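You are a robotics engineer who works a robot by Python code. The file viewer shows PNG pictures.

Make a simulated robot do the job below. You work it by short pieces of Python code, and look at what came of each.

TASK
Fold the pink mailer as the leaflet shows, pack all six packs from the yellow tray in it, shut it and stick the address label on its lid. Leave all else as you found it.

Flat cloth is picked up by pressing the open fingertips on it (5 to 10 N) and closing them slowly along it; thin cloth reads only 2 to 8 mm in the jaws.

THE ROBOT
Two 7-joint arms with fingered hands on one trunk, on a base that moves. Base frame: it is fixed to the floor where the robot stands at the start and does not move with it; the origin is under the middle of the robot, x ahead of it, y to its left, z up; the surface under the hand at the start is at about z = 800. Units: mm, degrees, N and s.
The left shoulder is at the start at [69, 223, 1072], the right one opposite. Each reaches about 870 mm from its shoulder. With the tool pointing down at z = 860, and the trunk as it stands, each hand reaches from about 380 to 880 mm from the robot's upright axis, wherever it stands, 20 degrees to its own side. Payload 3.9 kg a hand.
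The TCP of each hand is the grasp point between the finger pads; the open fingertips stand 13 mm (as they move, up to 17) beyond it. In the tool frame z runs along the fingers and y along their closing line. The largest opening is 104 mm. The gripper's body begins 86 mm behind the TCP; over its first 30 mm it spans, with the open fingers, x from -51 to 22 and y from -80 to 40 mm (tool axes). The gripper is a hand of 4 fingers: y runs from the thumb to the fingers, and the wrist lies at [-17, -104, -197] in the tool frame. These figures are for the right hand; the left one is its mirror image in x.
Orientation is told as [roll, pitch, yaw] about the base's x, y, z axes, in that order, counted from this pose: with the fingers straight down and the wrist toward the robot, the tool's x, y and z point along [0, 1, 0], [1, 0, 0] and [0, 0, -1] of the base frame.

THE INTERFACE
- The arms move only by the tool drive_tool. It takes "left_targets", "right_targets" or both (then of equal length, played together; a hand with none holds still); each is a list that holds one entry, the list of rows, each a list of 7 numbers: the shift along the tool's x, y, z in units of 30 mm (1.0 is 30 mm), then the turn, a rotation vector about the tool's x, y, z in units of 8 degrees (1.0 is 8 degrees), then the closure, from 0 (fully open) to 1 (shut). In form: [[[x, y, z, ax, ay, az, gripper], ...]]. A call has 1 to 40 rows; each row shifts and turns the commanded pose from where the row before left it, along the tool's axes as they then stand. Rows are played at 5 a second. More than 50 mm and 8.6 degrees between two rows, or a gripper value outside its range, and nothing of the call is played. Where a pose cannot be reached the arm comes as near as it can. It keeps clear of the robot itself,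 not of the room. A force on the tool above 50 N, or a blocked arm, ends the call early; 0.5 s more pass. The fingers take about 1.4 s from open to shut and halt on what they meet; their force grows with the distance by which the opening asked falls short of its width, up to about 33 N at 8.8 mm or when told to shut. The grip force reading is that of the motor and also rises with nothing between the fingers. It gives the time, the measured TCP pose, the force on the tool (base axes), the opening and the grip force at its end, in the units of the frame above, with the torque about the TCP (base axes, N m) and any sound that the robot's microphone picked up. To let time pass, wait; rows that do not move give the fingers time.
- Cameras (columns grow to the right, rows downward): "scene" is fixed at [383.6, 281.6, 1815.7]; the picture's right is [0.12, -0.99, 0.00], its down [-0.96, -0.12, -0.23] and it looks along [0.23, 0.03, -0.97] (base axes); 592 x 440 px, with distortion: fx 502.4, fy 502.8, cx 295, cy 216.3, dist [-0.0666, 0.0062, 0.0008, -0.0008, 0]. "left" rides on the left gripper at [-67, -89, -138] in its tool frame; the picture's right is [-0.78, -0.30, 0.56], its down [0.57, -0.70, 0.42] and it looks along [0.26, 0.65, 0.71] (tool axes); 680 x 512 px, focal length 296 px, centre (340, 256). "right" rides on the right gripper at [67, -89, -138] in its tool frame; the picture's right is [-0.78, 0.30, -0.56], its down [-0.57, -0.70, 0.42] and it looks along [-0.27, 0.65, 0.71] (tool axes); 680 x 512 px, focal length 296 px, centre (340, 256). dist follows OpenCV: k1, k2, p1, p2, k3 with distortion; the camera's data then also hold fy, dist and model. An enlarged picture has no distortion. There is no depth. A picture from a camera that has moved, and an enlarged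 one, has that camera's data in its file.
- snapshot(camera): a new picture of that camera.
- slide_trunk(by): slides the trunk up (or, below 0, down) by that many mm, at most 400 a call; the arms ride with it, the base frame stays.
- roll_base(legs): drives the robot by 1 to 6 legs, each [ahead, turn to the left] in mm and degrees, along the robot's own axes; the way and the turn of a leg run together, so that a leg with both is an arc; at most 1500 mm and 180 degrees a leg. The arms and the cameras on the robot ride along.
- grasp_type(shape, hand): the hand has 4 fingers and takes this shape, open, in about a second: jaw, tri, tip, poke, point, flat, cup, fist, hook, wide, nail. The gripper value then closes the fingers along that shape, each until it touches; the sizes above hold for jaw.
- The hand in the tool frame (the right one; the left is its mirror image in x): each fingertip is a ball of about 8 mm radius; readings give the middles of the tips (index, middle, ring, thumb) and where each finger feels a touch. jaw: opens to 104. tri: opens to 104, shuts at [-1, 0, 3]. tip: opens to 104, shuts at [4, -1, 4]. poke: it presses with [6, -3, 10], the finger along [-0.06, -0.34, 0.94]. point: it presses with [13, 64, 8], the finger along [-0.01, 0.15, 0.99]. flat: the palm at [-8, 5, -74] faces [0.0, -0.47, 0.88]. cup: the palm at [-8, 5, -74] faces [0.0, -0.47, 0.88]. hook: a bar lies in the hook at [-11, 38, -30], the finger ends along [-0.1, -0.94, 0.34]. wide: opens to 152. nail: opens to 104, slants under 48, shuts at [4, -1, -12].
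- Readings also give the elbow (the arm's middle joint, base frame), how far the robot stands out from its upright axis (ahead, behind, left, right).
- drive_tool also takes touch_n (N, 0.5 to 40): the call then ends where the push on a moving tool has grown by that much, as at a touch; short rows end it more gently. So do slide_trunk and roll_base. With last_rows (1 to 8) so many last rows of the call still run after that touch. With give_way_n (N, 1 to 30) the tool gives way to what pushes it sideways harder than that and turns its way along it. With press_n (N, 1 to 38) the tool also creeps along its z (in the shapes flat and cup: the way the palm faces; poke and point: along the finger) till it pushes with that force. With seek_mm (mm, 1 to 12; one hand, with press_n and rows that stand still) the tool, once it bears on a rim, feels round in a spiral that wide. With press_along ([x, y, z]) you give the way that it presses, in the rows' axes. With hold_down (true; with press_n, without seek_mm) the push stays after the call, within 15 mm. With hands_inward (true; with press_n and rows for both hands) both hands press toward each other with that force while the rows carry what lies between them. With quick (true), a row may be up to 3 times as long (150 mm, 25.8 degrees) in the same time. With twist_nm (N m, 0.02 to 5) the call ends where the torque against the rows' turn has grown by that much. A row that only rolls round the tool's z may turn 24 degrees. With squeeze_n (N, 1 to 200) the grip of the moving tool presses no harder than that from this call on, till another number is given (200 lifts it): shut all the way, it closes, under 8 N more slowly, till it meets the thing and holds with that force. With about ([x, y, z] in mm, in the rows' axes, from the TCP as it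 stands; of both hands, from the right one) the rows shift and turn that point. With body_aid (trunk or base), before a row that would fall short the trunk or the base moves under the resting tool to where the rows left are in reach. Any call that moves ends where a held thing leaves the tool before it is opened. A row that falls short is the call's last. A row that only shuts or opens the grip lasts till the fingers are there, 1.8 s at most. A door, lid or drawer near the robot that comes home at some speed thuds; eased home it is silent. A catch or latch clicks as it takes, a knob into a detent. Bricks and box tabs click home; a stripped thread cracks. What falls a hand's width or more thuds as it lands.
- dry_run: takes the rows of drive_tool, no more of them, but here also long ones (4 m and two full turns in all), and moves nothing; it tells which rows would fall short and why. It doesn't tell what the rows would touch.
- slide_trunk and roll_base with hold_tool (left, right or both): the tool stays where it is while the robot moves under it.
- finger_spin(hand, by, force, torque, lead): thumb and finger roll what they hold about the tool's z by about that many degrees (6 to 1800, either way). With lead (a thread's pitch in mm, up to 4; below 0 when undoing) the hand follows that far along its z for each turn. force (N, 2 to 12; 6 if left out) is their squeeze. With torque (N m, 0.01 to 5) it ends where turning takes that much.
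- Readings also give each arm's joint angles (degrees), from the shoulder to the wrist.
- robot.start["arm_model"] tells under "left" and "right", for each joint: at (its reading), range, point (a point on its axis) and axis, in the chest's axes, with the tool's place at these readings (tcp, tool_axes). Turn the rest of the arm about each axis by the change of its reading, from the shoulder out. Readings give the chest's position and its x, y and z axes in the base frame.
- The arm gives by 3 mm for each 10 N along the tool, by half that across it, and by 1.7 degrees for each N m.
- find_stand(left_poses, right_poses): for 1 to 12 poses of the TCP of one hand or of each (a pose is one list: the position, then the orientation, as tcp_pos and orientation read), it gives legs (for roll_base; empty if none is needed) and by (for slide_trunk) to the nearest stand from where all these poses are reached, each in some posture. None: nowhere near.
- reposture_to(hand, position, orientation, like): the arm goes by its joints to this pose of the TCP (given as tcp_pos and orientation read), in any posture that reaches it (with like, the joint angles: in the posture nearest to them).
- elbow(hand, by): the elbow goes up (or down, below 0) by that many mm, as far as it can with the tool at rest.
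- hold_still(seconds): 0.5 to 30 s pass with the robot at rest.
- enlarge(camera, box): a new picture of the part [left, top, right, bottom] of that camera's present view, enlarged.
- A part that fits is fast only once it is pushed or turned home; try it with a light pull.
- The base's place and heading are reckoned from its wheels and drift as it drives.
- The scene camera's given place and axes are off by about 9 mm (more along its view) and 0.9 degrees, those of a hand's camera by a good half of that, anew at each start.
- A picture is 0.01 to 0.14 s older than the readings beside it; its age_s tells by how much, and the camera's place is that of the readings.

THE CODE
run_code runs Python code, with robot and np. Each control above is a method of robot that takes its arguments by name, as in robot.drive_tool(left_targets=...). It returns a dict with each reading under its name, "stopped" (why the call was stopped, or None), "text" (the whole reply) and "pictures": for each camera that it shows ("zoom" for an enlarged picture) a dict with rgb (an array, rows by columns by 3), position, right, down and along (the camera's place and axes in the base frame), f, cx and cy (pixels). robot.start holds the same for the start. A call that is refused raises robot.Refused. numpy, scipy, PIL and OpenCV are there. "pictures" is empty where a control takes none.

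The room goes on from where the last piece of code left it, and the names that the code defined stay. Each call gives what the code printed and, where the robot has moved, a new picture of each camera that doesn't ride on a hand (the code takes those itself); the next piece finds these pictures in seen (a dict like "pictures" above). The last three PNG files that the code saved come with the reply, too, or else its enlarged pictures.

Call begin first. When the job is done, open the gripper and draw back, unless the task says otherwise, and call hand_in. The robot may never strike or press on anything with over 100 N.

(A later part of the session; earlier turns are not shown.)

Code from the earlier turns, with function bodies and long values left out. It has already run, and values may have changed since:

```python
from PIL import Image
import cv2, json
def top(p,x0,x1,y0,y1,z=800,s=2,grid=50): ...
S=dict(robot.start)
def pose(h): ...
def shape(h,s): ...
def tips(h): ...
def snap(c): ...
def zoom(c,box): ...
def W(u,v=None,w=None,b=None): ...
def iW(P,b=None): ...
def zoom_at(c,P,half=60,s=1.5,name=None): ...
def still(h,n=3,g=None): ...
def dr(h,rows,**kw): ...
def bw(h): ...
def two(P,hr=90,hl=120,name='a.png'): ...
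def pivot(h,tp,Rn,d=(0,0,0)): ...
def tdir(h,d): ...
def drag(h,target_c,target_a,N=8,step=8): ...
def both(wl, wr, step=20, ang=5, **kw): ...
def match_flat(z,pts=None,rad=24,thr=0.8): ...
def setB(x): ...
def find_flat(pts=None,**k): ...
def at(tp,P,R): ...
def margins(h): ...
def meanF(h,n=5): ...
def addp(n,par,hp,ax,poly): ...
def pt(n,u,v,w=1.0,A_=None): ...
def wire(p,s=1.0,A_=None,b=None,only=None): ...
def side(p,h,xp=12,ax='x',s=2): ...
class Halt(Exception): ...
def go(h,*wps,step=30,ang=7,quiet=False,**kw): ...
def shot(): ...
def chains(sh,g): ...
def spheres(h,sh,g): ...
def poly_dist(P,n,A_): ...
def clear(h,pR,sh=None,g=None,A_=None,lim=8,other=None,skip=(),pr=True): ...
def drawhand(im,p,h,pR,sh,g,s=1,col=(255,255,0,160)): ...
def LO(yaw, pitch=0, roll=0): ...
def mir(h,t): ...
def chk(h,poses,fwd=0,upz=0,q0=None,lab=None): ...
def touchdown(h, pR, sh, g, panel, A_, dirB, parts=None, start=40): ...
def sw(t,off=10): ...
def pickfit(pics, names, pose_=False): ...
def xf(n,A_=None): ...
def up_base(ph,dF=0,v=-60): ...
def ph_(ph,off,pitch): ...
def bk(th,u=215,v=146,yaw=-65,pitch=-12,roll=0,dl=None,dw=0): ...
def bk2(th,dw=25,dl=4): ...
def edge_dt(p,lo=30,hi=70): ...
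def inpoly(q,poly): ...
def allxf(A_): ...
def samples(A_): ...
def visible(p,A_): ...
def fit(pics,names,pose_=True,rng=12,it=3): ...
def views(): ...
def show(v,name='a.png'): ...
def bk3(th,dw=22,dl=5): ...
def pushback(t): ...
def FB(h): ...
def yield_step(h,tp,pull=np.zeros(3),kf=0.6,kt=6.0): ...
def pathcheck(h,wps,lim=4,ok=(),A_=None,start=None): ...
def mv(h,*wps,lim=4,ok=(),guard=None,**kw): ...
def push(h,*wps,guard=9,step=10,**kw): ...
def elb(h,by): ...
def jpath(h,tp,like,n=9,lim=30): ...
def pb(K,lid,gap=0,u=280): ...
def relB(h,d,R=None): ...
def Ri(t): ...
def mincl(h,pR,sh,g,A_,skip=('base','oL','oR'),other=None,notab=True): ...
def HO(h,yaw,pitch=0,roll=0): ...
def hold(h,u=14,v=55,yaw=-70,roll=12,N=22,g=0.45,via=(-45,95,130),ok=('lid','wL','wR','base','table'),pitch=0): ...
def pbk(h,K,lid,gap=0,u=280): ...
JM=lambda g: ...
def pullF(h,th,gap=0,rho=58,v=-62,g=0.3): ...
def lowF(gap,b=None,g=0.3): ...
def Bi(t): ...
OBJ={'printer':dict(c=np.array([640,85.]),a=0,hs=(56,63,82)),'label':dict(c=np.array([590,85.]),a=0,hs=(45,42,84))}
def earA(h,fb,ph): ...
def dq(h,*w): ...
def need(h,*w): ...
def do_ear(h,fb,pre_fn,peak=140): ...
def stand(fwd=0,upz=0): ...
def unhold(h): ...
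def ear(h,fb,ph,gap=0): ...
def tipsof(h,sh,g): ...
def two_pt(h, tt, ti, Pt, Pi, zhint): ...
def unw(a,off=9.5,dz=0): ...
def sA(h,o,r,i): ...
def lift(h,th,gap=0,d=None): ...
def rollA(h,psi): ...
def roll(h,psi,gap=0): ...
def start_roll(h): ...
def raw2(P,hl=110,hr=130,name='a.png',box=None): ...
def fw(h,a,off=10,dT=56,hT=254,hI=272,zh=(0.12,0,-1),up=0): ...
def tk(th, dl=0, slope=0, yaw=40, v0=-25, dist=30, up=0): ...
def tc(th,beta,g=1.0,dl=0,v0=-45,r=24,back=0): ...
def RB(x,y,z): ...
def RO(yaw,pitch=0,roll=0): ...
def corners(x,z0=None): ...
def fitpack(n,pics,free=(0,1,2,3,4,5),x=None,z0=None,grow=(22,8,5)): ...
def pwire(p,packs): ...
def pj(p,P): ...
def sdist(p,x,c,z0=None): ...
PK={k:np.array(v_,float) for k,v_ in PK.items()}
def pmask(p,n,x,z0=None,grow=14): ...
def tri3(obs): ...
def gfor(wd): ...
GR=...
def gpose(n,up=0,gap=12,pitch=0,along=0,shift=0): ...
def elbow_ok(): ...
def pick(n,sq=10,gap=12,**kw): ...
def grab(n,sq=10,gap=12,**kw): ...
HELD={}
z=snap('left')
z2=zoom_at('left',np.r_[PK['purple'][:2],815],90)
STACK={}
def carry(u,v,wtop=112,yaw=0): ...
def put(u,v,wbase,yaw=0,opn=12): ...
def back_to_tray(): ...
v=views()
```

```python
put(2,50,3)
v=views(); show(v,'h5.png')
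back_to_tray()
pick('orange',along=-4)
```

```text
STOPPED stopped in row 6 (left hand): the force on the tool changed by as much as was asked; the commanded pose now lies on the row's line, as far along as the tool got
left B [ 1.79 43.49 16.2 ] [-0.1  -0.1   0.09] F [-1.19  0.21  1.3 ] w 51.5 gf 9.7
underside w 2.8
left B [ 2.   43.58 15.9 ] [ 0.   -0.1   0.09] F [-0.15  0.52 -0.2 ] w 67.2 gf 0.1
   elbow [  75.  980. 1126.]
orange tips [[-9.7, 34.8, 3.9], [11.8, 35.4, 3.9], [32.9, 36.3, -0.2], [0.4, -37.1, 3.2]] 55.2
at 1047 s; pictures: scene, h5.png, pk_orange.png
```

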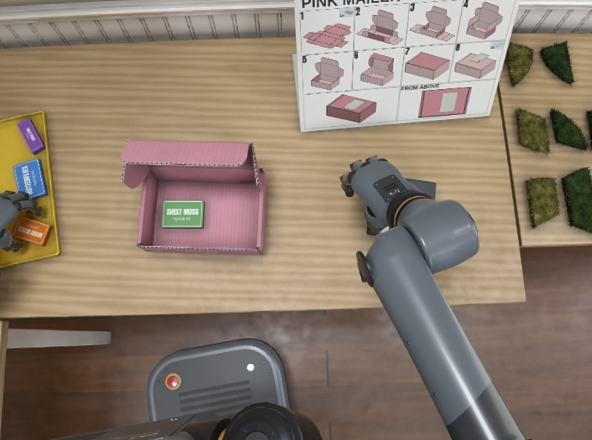

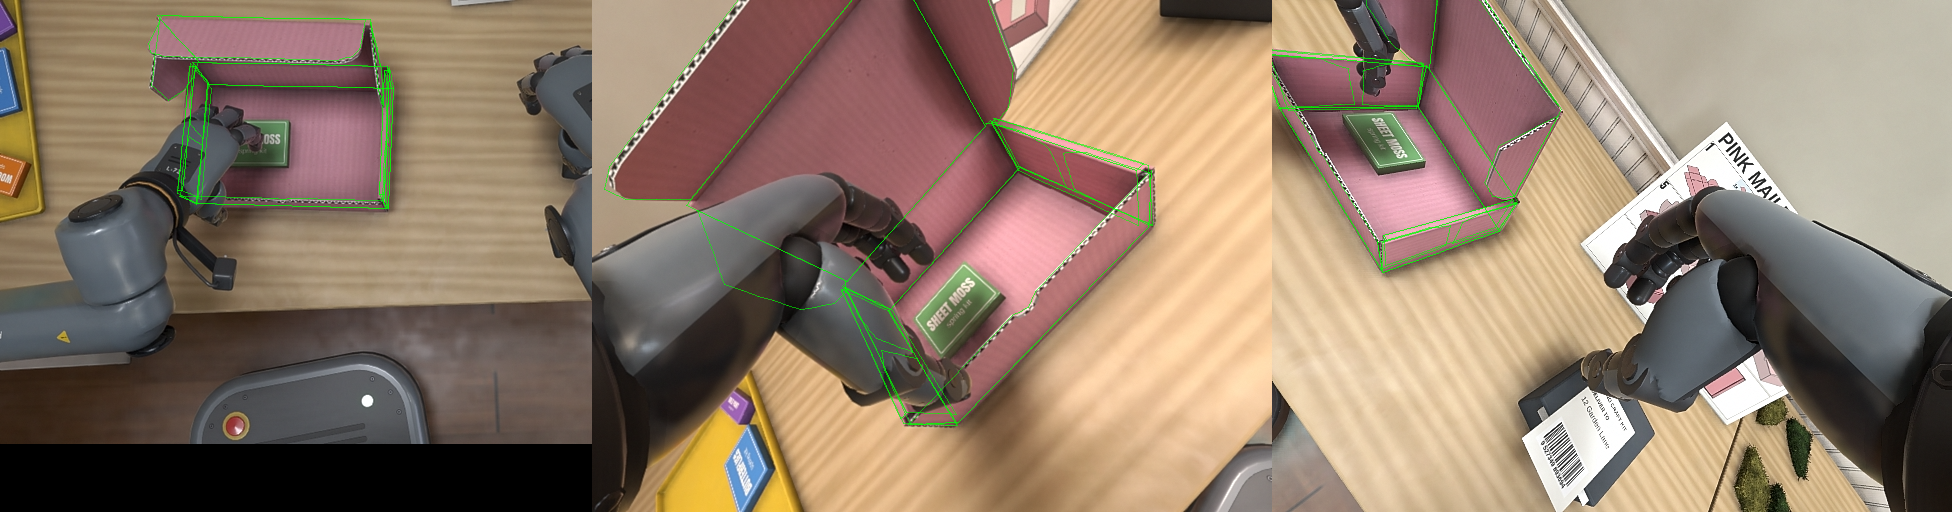

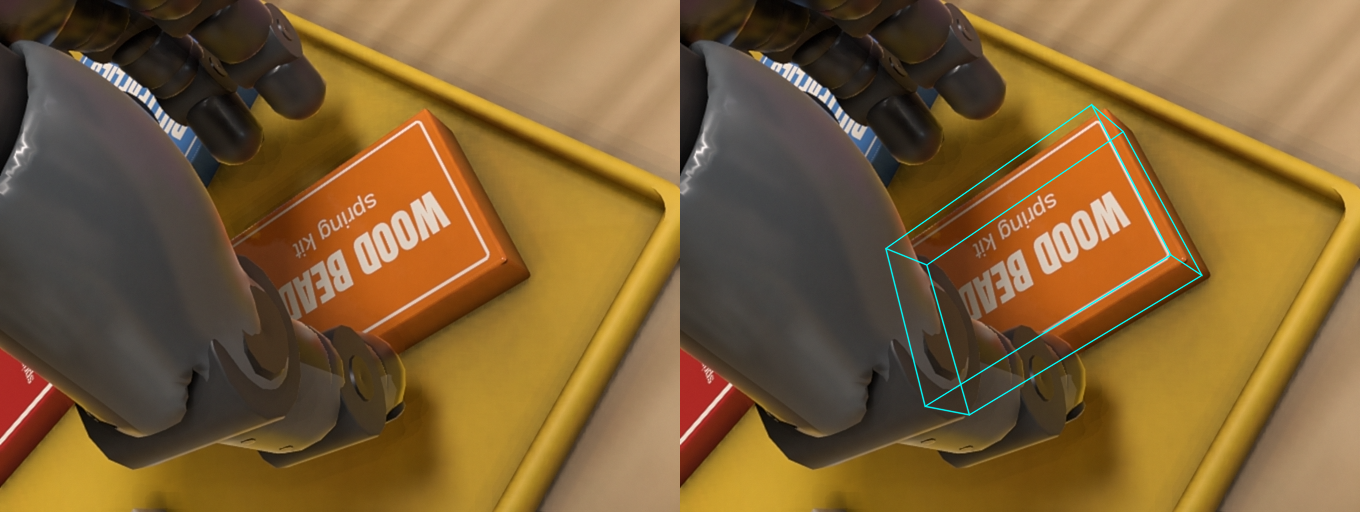

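```python
grab('orange',along=-1)
GR['orange']=GR['orange'][:3]+(4,)
if not 36<S['left_width']<46: raise Halt('grip')
carry(2,50); put(2,50,19)
v=views(); show(v,'h6.png')
```

```text
STOPPED stopped in row 8 (left hand): the force on the tool changed by as much as was asked; the commanded pose now lies on the row's line, as far along as the tool got
tips z [813.9 814.  818.3 814.3] [None, [7.7, 35.1, 13.0], None, None]
left B [-39.21 359.94  17.  ] [  0.3   -0.2  -14.91] F [-0.55  0.55  0.5 ] w 39.2 gf 9.7
[[-9.1, 21.1, 4.3], [11.2, 21.7, 3.6], [31.9, 20.4, 0.4], [-0.5, -24.6, 2.9]]
left B [-38.44 358.57 117.4 ] [  0.3   -0.2  -14.91] F [-1.09  0.2  -1.1 ] w 39.1 gf 9.8
weight N [-0.36 -0.16 -0.35] width 39.1
left B [  1.8  44.7 112.6] [0.1  0.4  0.29] F [0.41 0.06 0.1 ] w 39.1 gf 9.9
[302.8, 814.1, 1015.5]
STOPPED stopped in row 6 (left hand): the force on the tool changed by as much as was asked; the commanded pose now lies on the row's line, as far along as the tool got
left B [ 1.83 46.1  33.3 ] [-0.3   0.   -0.11] F [ 1.11  0.1  -0.2 ] w 38.2 gf 9.7
underside w 19.8
left B [ 2.67 46.53 33.8 ] [-0.3   0.   -0.11] F [-0.26  0.43  0.6 ] w 55.1 gf 0.1
at 1072 s; pictures: scene, h6.png
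```

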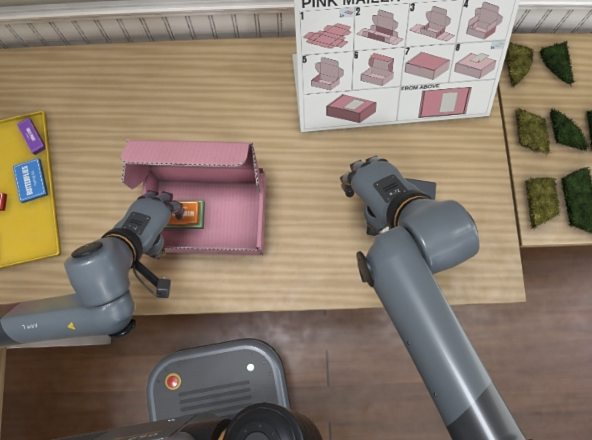

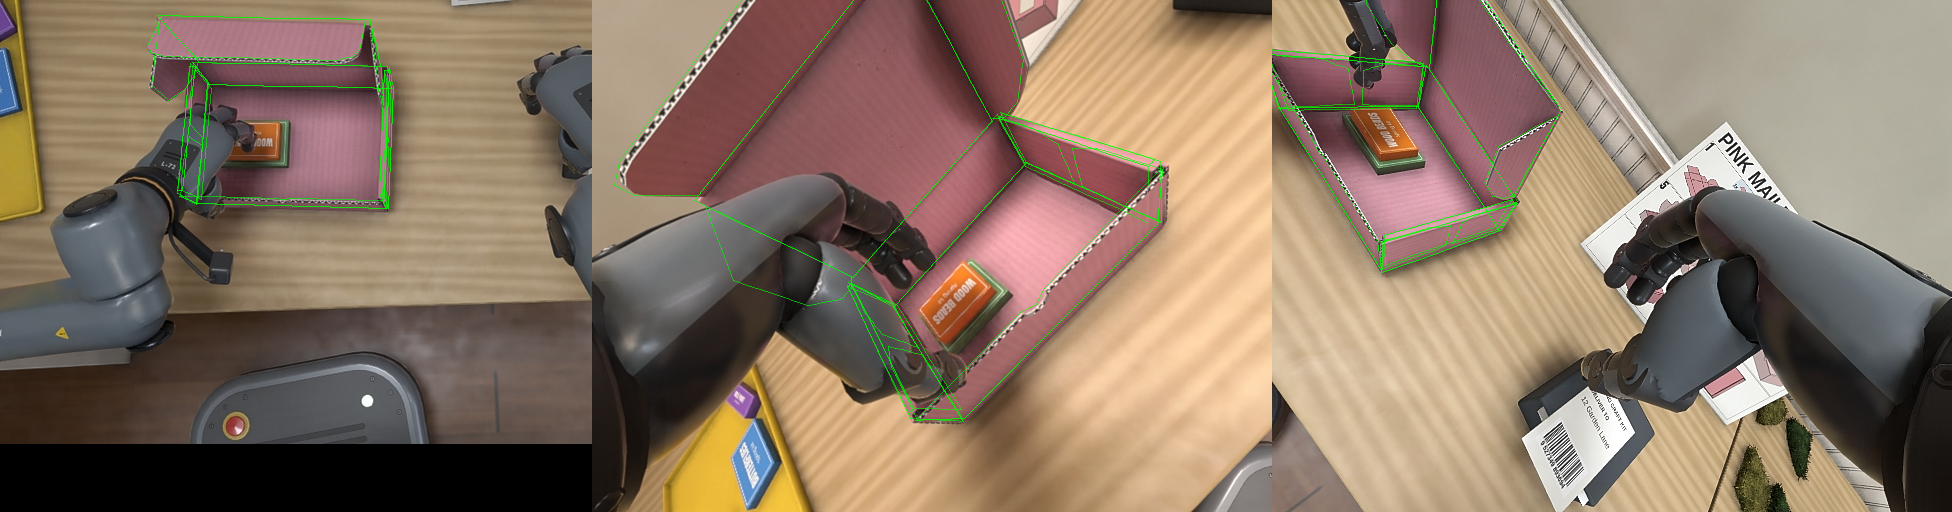

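```python
for al in(0,-6,-10,-13):
    q=gpose('blue',along=al); o=clear('left',q[:2],'tri',q[2],lim=12,pr=False); print(al,{k:round(d) for k,d in o.items() if k[1]!='table'})
back_to_tray()
GR['blue']=GR['blue'][:3]+(-9,)
pick('blue'); margins('left')
```

```text
0 {('index1', 'blue'): 10, ('index2', 'blue'): 5, ('middle1', 'blue'): 10, ('middle2', 'blue'): 6, ('thumb2', 'blue'): 5, ('index1', 'purple'): 7, ('index2', 'purple'): 0}
-6 {('index1', 'blue'): 10, ('index2', 'blue'): 5, ('middle1', 'blue'): 10, ('middle2', 'blue'): 6, ('thumb2', 'blue'): 5, ('index1', 'purple'): 11, ('index2', 'purple'): 6}
-10 {('index1', 'blue'): 10, ('index2', 'blue'): 5, ('middle1', 'blue'): 10, ('middle2', 'blue'): 6, ('thumb2', 'blue'): 5, ('index2', 'purple'): 10}
-13 {('index1', 'blue'): 10, ('index2', 'blue'): 5, ('middle1', 'blue'): 10, ('middle2', 'blue'): 6, ('thumb2', 'blue'): 5}
   elbow [ 176.  944. 1061.]
left tri [[-12.0, 58.4, 2.5], [10.7, 59.7, 3.9], [30.1, -7.3, -51.9], [-0.6, -60.2, 1.5]] 95.5
blue tips [[-12.0, 54.9, 3.8], [10.6, 55.0, 3.4], [29.7, -7.2, -53.4], [-0.1, -55.8, 2.2]] 92.1
left [ 30.3  52.7 -43.7 102.4  27.6 -66.6  59. ] margin 41.599999999999994
at 1081 s; pictures: scene, pk_blue.png
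```

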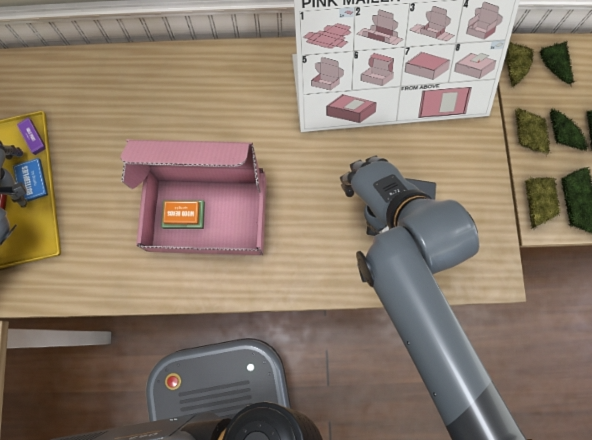

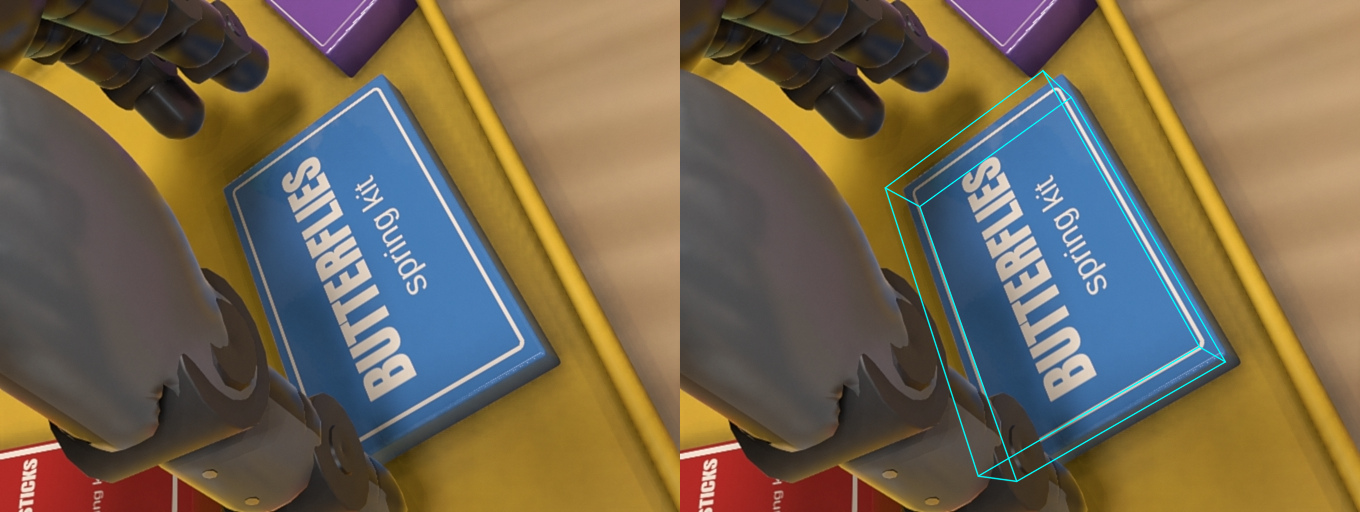

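```python
go('left',gpose('blue',26,along=4),step=5,quiet=True)
grab('blue',along=4,sq=12)
z=snap('left'); z2=zoom_at('left',np.r_[PK['purple'][:2],815],70)
Image.fromarray(np.hstack([z['rgb'],pwire(z2,[(PK['purple'],None)])])).save('h7.png')
```

```text
STOPPED stopped in row 8 (left hand): the force on the tool changed by as much as was asked; the commanded pose now lies on the row's line, as far along as the tool got
tips z [812.1 812.6 869.2 813.2] [None, [10.7, 56.5, 13.2], None, None]
left B [ 65.93 392.26  16.3 ] [ 0.1  -0.2  19.89] F [-0.56 -0.65  0.  ] w 79.2 gf 11.9
[[-10.4, 43.6, 4.2], [11.4, 43.1, 4.4], None, [1.7, -41.2, 3.1]]
left B [ 64.69 391.87 115.3 ] [ 0.1  -0.2  19.89] F [-0.3   0.03 -0.7 ] w 79.6 gf 11.8
weight N [-0.04  0.1   0.28] width 79.6
at 1090 s; pictures: scene, h7.png
```

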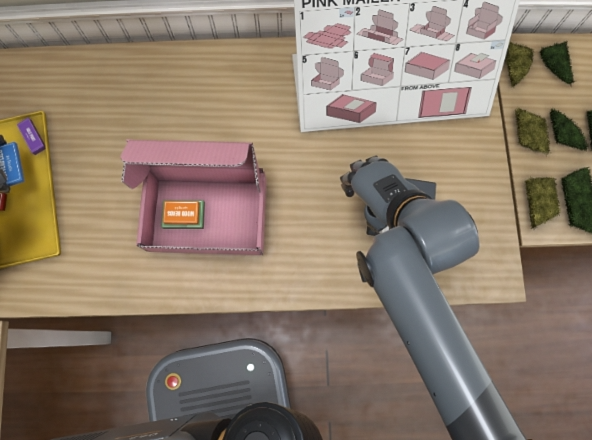

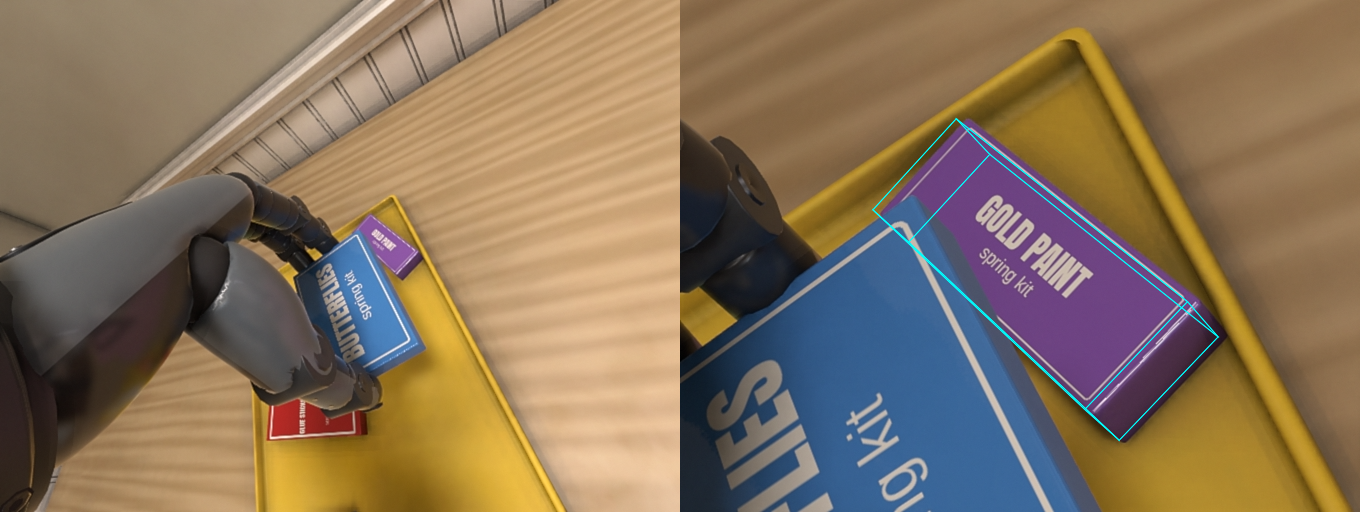

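```python
carry(0,-45); put(0,-45,3,opn=8)
v=views(); show(v,'h8.png')
back_to_tray()
q=gpose('white'); print({k:round(d) for k,d in clear('left',q[:2],'tri',q[2],lim=10,pr=False).items() if k[1]!='table'})
chk('left',[gpose('white',85)[:2],q[:2]])
print(dq('left',gpose('white',85),q))
```

```text
left B [  1.33 -33.89 113.2 ] [ 0.1  -0.2  -0.41] F [ 0.69 -0.16  0.4 ] w 77.7 gf 11.9
[326.9, 751.8, 1016.5]
STOPPED stopped in row 6 (left hand): the force on the tool changed by as much as was asked; the commanded pose now lies on the row's line, as far along as the tool got
left B [  0.01 -36.18  15.3 ] [-0.1  -0.2  -0.01] F [ 0.03 -0.71 -0.2 ] w 77.4 gf 12.0
underside w 2.5
left B [  0.11 -36.19  15.2 ] [-0.1  -0.2  -0.01] F [-0.  -1.1 -0.6] w 89.7 gf 0.2
{('index2', 'white'): 5, ('middle2', 'white'): 6, ('thumb2', 'white'): 6}
   0 [ 26  77 -26  98 115 -78 -73] err 0.0 margin 37 elbow [ 104  984 1133]
   1 [ 23  69 -30  92 108 -75 -79] err 0.0 margin 40 elbow [ 113  973 1091]
every row is in reach
at 1110 s; pictures: scene, h8.png
```

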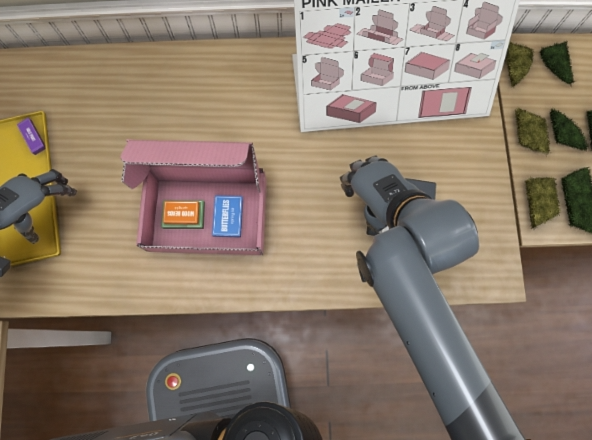

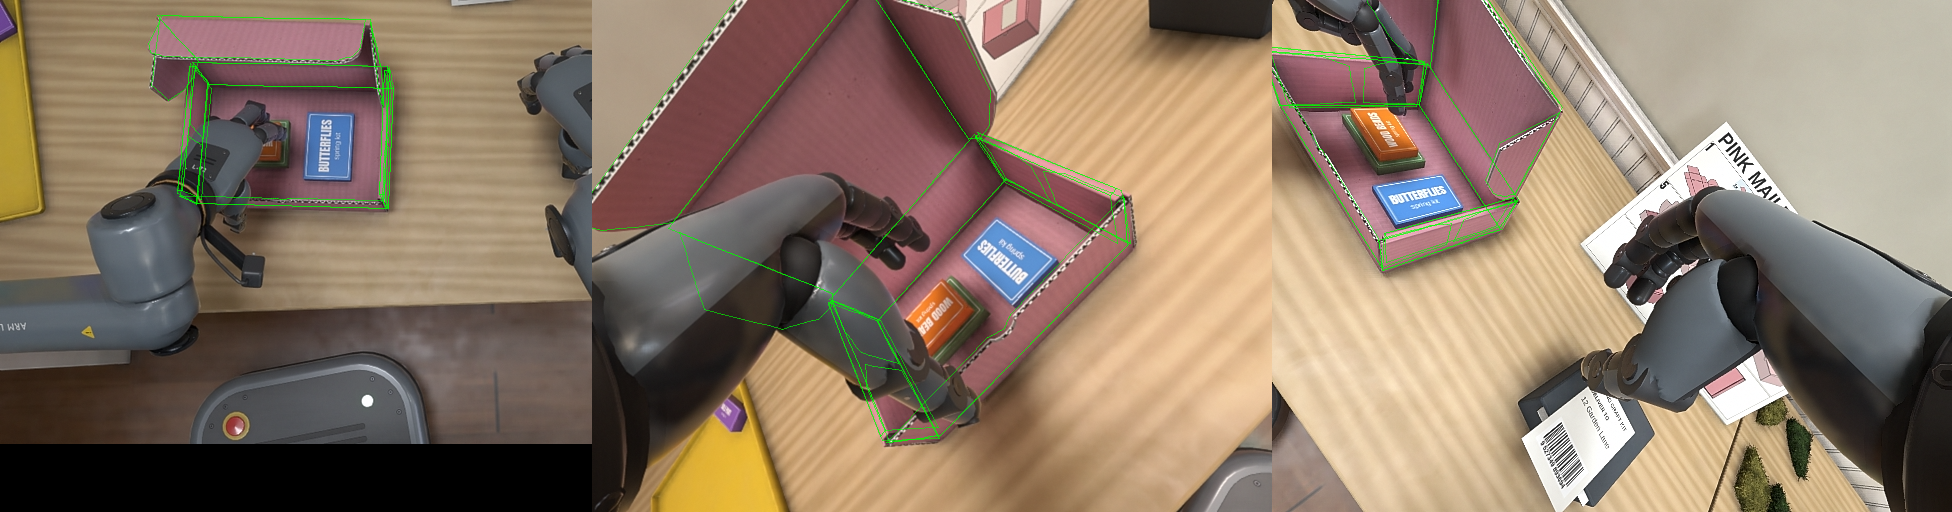

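```python
pick('white')
```

```text
elbow [ 103.  984. 1140.]
white tips [[-10.1, 38.2, 3.9], [10.9, 37.4, 4.0], [29.9, -7.6, -54.1], [0.7, -39.2, 2.7]] 61.0
at 1113 s; pictures: scene, pk_white.png
```

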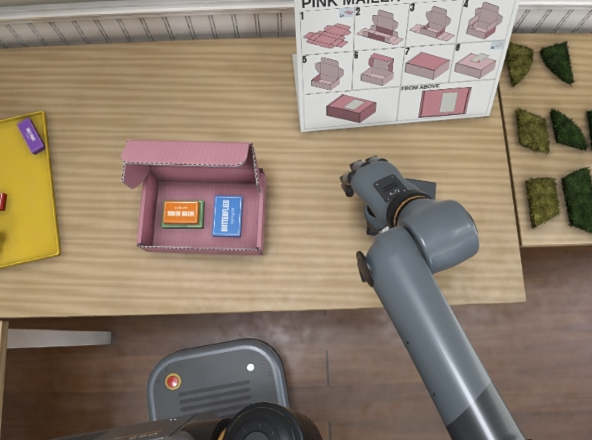

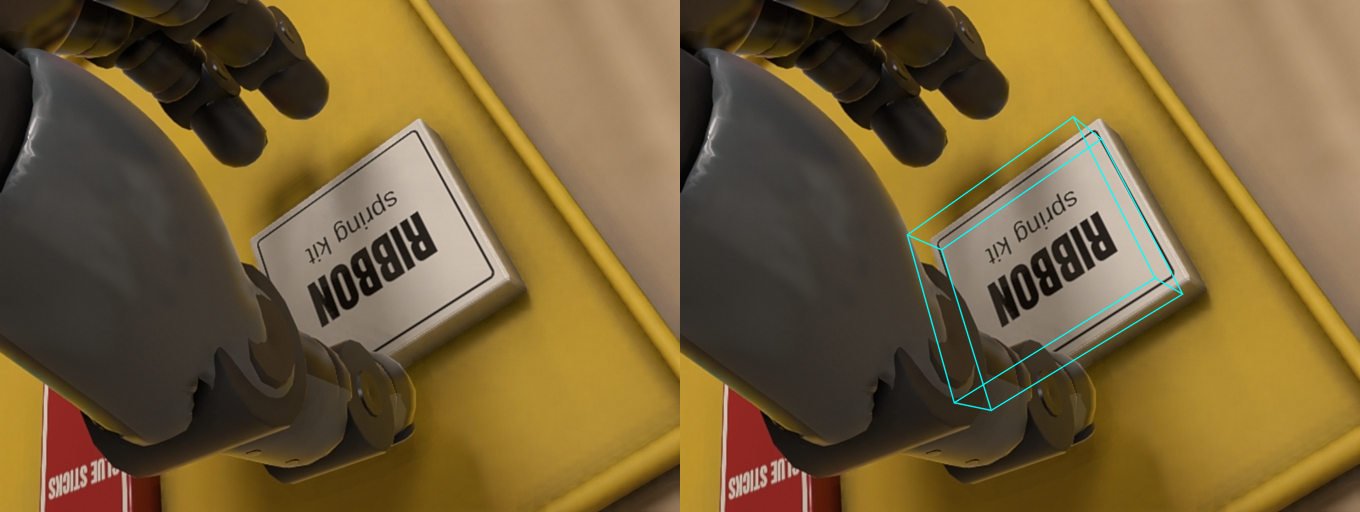

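```python
go('left',gpose('white',26,along=4,shift=1.5),step=5,quiet=True)
grab('white',along=4,shift=1.5)
if not 41<S['left_width']<52: raise Halt('grip')
carry(0,-45); put(0,-45,17)
v=views(); show(v,'h9.png')
back_to_tray(); pick('red')
```

```text
STOPPED stopped in row 8 (left hand): the force on the tool changed by as much as was asked; the commanded pose now lies on the row's line, as far along as the tool got
tips z [813.  812.8 870.7 813.9] [[-15.3, 41.6, 13.0], None, None, None]
left B [-82.34 467.6   18.9 ] [ -0.2   -0.1  -79.21] F [ 0.06 -0.41  0.3 ] w 44.4 gf 10.0
[[-8.7, 24.3, 4.0], [10.4, 22.5, 4.0], None, [0.6, -25.5, 2.2]]
left B [-83.16 466.37 119.  ] [ -0.1    0.1  -79.01] F [-0.99  0.19 -0.4 ] w 44.2 gf 10.0
weight N [-0.11  0.02 -0.31] width 44.2
left B [ -0.42 -45.18 111.6 ] [-0.1   0.1  -0.11] F [0.24 0.38 0.2 ] w 43.1 gf 10.0
[340.0, 745.0, 1031.5]
STOPPED stopped in row 8 (left hand): the force on the tool changed by as much as was asked; the commanded pose now lies on the row's line, as far along as the tool got
left B [  1.42 -44.85  29.6 ] [-0.    0.2   0.49] F [0.37 0.77 0.7 ] w 43.2 gf 10.2
underside w 14.2
left B [  1.52 -44.76  29.3 ] [0.   0.1  0.49] F [-0.75 -0.53 -0.3 ] w 62.6 gf 0.0
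   elbow [ 104.  980. 1120.]
left jaw [[-12.4, 58.5, 2.9], [11.1, 59.0, 3.9], [34.4, 52.1, 2.2], [0.4, -59.8, 0.4]] 103.6
red tips [[-8.8, 30.4, 4.5], [10.8, 29.9, 5.0], [31.6, 29.4, 0.7], [0.2, -31.2, 2.3]] 44.5
at 1149 s; pictures: scene, h9.png, pk_red.png
```

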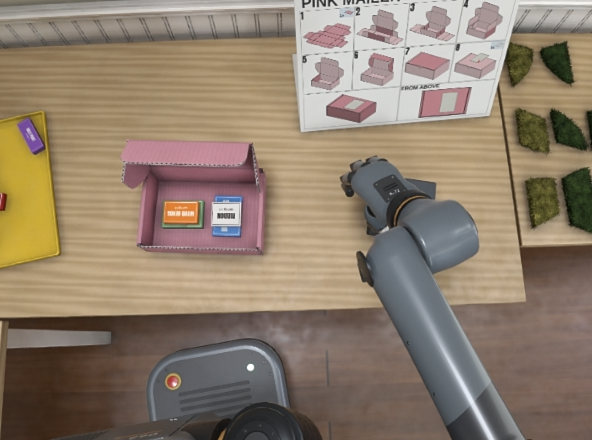

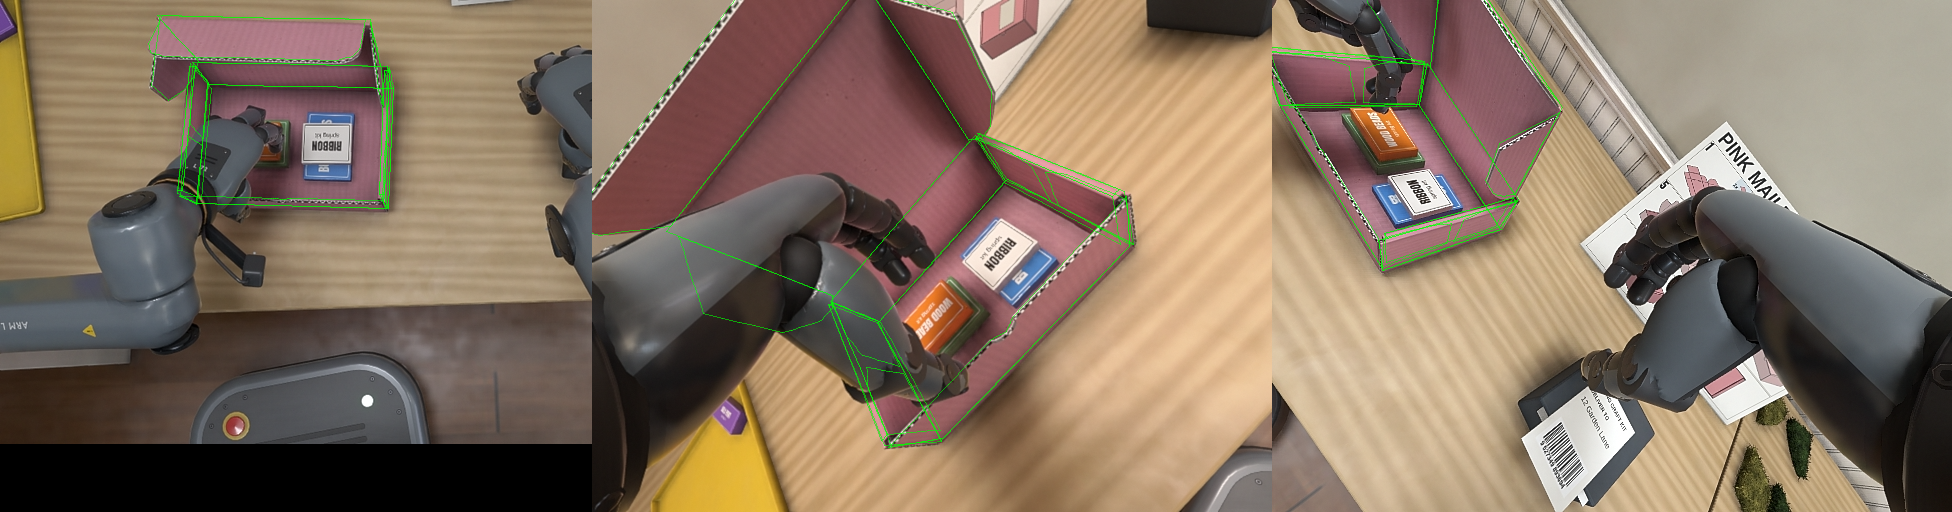

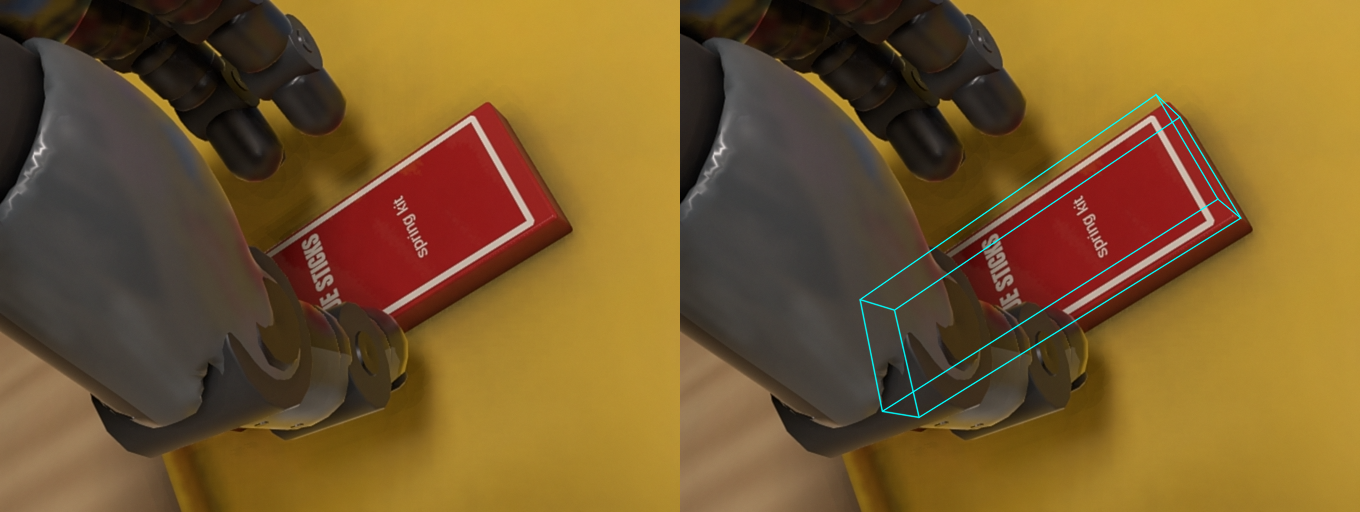

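```python
go('left',gpose('red',26,along=1,shift=2.5),step=5,quiet=True)
grab('red',along=1,shift=2.5)
if not 25<S['left_width']<36: raise Halt('grip')
carry(1,-43); put(1,-43,30)
v=views(); show(v,'i1.png')
back_to_tray()
w=[(np.array([690,960,930.]),LO(-10))]; need('left',*w); mv('left',*w,lim=10,step=30)
PV=[zoom_at('left',np.r_[PK['purple'][:2],812],110)]
Image.fromarray(pwire(PV[0],[(PK['purple'],None)])).save('i2.png')
```

```text
STOPPED stopped in row 8 (left hand): the force on the tool changed by as much as was asked; the commanded pose now lies on the row's line, as far along as the tool got
tips z [812.3 811.8 816.2 814.5] [[-9.1, 23.7, 3.4], [11.3, 22.1, 4.5], None, [0.3, -25.9, 3.1]]
left B [ 16.51 483.02  16.5 ] [0.1  0.   1.69] F [-0.25 -0.58  0.3 ] w 32.5 gf 10.1
[[-9.0, 17.6, 3.0], [10.5, 17.5, 3.4], [30.4, 14.9, 1.2], [0.2, -18.5, 3.2]]
left B [ 16.81 482.99 119.6 ] [0.1  0.   1.69] F [ 0.09 -0.11 -0.4 ] w 32.4 gf 10.2
weight N [-0.04  0.37 -0.33] width 32.4
left B [  4.29 -50.64 110.4 ] [ 0.2  -0.2   0.29] F [0.64 0.44 0.1 ] w 32.9 gf 9.9
[340.1, 737.7, 1031.7]
STOPPED stopped in row 8 (left hand): the force on the tool changed by as much as was asked; the commanded pose now lies on the row's line, as far along as the tool got
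left B [  0.08 -49.55  40.2 ] [-0.1   0.   -0.11] F [0.31 0.07 0.7 ] w 31.7 gf 9.6
underside w 27.2
left B [ -0.13 -49.63  39.  ] [-0.1   0.1  -0.11] F [-0.05 -0.5  -0.6 ] w 43.8 gf 0.1
left B [152.01 469.12 130.9 ] [ 0.1   0.1  -9.91] F [-0.21 -0.08  0.1 ] w 43.8 gf 0.1
at 1180 s; pictures: scene, i1.png, i2.png
```

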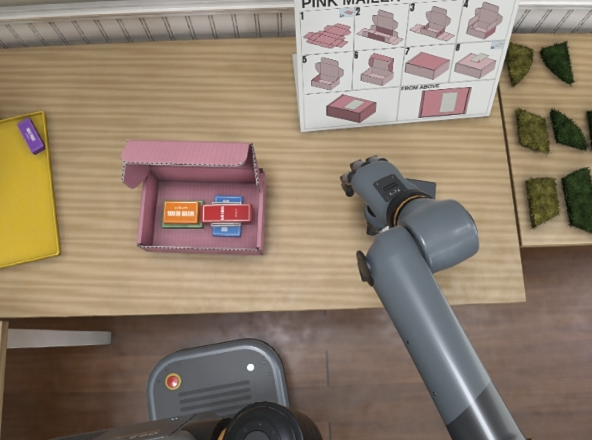

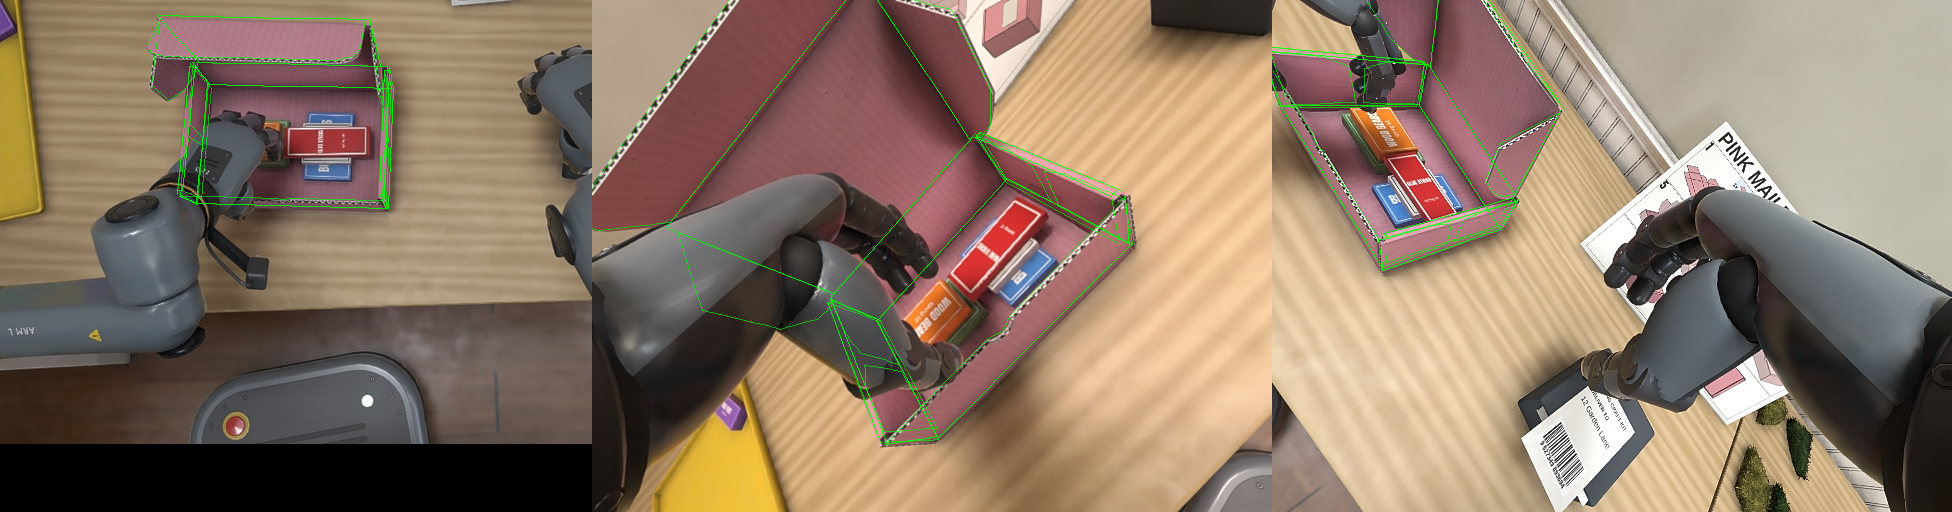

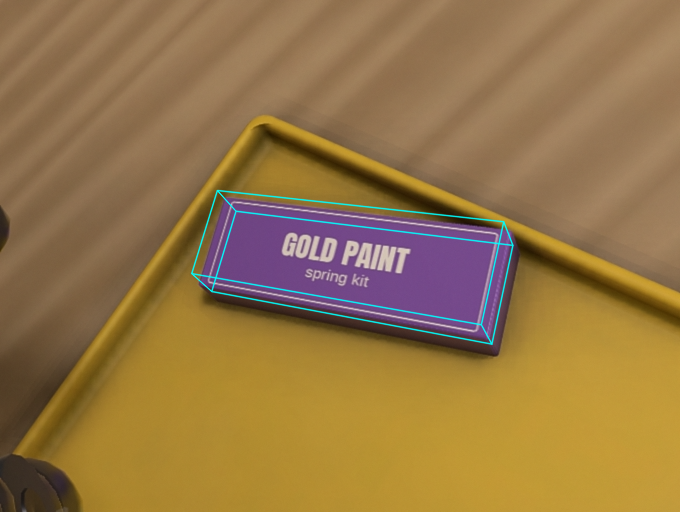

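```python
w=[(np.array([760,960,900.]),LO(15,0))]; print(dq('left',*w)); need('left',*w); mv('left',*w,lim=10,step=30)
PV.append(zoom_at('left',np.r_[PK['purple'][:2],812],130))
xp=fitpack('purple',PV,grow=(10,6,5))
im=[np.array(top(p,660,800,830,960,z=814,s=5,grid=20)) for p in PV]; Image.fromarray(np.hstack(im)).save('i3.png')
```

```text
every row is in reach
left B [219.09 463.69  99.7 ] [ 0.2   0.   14.89] F [-0.37  0.34 -0.6 ] w 43.8 gf 0.0
purple [716.2 888.8  39.7  80.1  29.4  12.1] views 2 rms 1.21
at 1182 s; pictures: scene, i3.png
```

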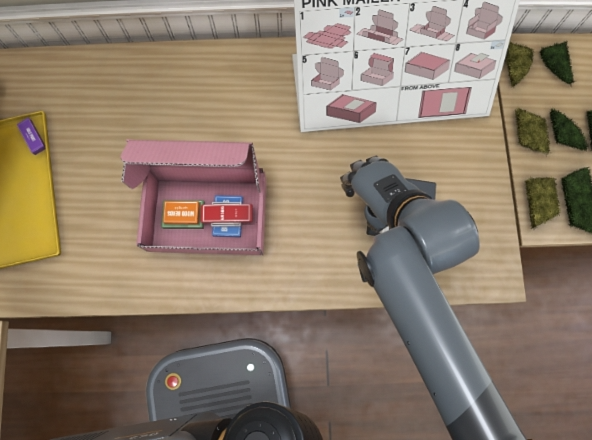

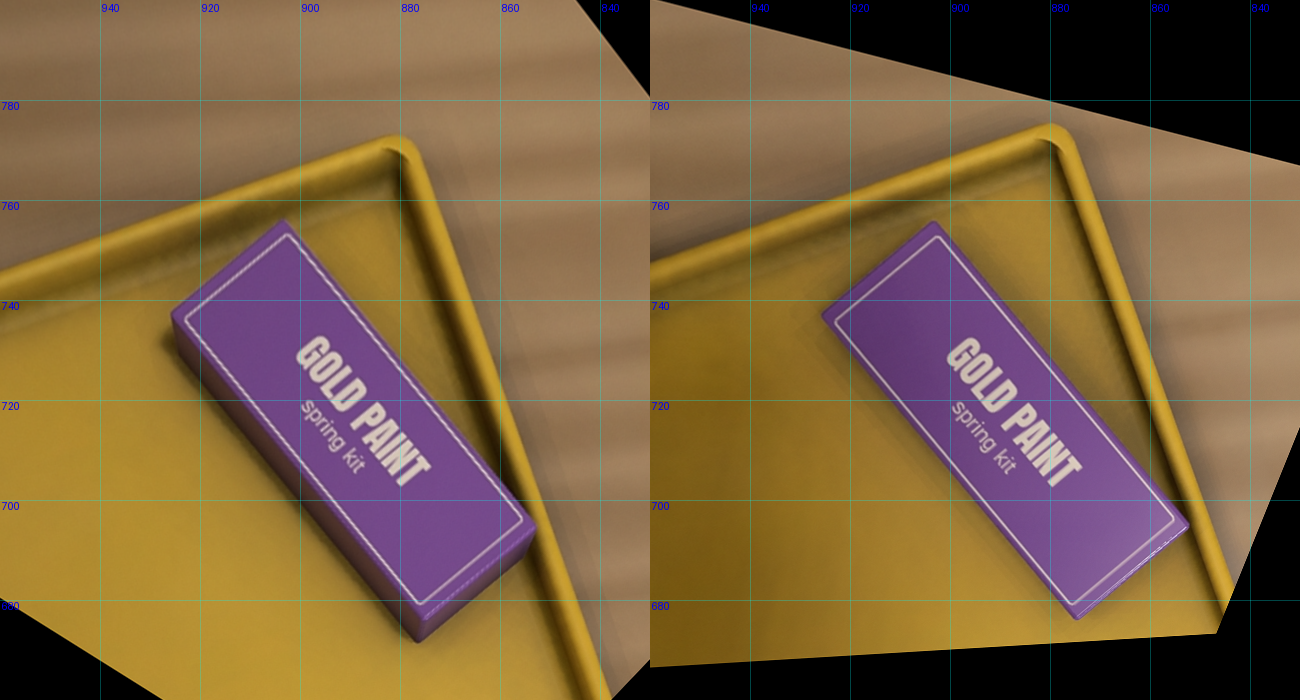

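```python
PK['purple']=xp; OBJ['purple']={'c':xp[:2].copy(),'a':xp[2],'hs':(xp[3]/2,xp[4]/2,16)}
shape('left','point'); dr('left',still('left',3,0.0)); tp=np.array(S['left_fingertips'][0]); print(S['left_fingertips'])
R=LO(20,6,0)
def PQ(x,y,z): return at(tp,np.array([x,y,z],float),R)
need('left',PQ(752,884.5,860),PQ(752,884.5,812),PQ(710,920,812))
mv('left',PQ(752,884.5,865),lim=10,step=25); go('left',PQ(752,884.5,826),step=10)
print(tips('left')[0].round(1))
z=zoom_at('left',np.array([745,888,815.]),70); z2=zoom_at('scene',np.array([745,888,815.]),25)
Image.fromarray(np.hstack([z['rgb'],cv2.resize(z2['rgb'],(680,512))])).save('i4.png'); print(pj(z,np.array([752,884.5,812.])))
```

```text
left point [[-12.4, 63.8, 0.2], [10.1, -8.0, -51.3], [29.9, -9.9, -57.9], [-21.0, 33.1, -26.0]] 0.2
[[-12.8, 63.3, 0.1], [10.9, -7.2, -56.1], [30.3, -9.1, -61.0], [-17.8, 29.3, -27.0]]
left B [140.04 379.24  72.8 ] [-0.4   5.7  19.89] F [ 0.01  0.1  -0.3 ] w 0.2 gf 0.1
left B [139.61 382.2   34.9 ] [-0.2   6.1  19.89] F [ 0.06 -0.41  0.2 ] w 0.2 gf 0.0
[751.1 885.7 828.1]
[372.22 220.46]
at 1187 s; pictures: scene, i4.png
```

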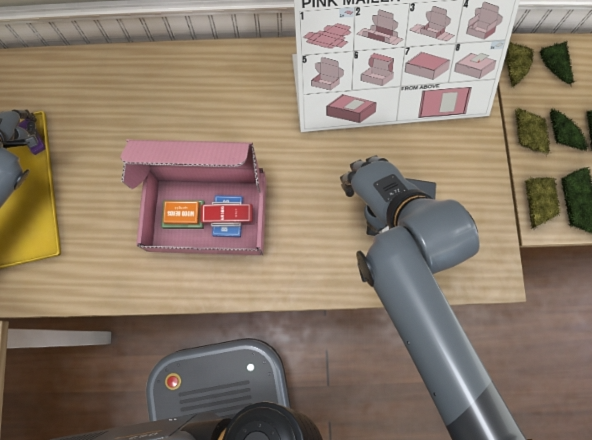

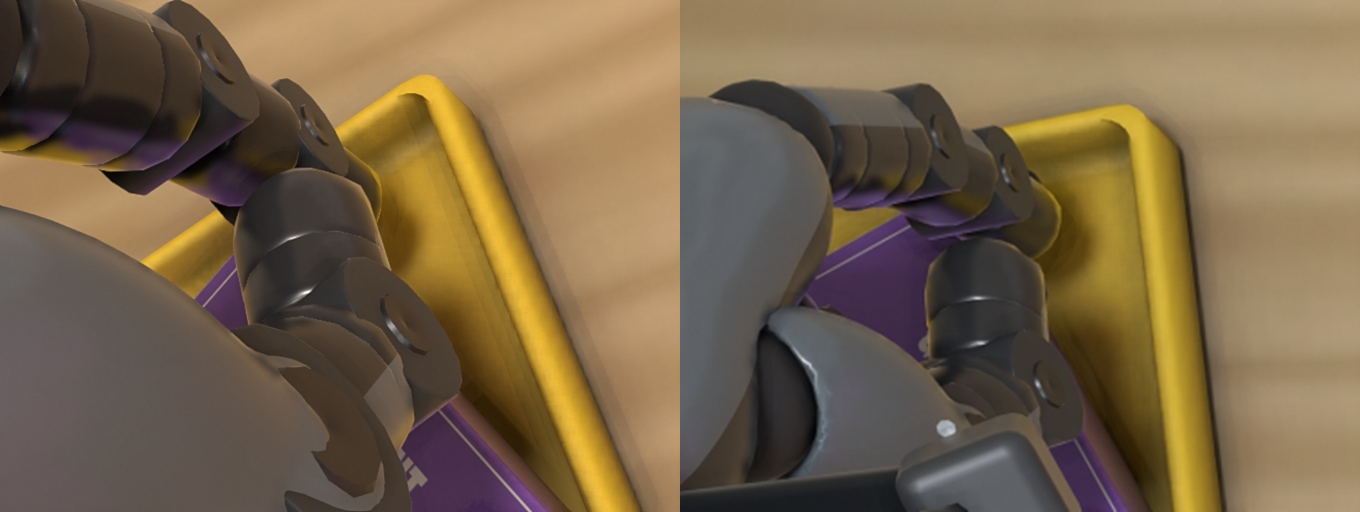

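```python
r=go('left',PQ(752.5,884,809),touch_n=2,step=2); t0=tips('left')[0]; print(t0.round(1),S['left_touch'])
if t0[2]>816: raise Halt('touched high')
z_=t0[2]+1.5
push('left',PQ(t0[0],t0[1],z_),PQ(735,903,z_),PQ(708,922,z_),guard=4,step=5)
go('left',PQ(714,917,z_+1),step=5,quiet=True); go('left',PQ(714,917,870),step=20,quiet=True)
w=[(np.array([720,970,920.]),LO(0))]; need('left',*w); mv('left',*w,lim=10,step=30)
shape('left','tri')
PV=[zoom_at('left',np.array([695,905,812.]),130),zoom('scene',[0,90,140,195])]
Image.fromarray(np.hstack([np.array(top(p,620,800,820,1000,z=814,s=3,grid=20)) for p in PV])).save('i5.png')
```

```text
STOPPED stopped in row 10 (left hand): the force on the tool changed by as much as was asked; the commanded pose now lies on the row's line, as far along as the tool got
left B [141.23 381.24  17.2 ] [ 0.4   5.8  19.99] F [-0.31 -0.07  0.7 ] w 0.2 gf 0.0
[752.8 885.  810.6] [[-12.7, 64.3, 7.4], None, None, None]
left B [ 98.04 421.11  18.4 ] [ 0.    6.3  20.09] F [-0.43 -0.26  0.1 ] w 0.2 gf 0.1
left B [180.91 478.59 119.6 ] [-0.3   0.2   0.49] F [-0.27  0.33  0.5 ] w 0.2 gf 0.1
left tri [[-12.5, 59.3, 3.0], [11.7, 52.3, 5.1], [29.5, -7.0, -54.7], [-1.0, -57.3, 2.2]] 91.7
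at 1198 s; pictures: scene, i5.png
```

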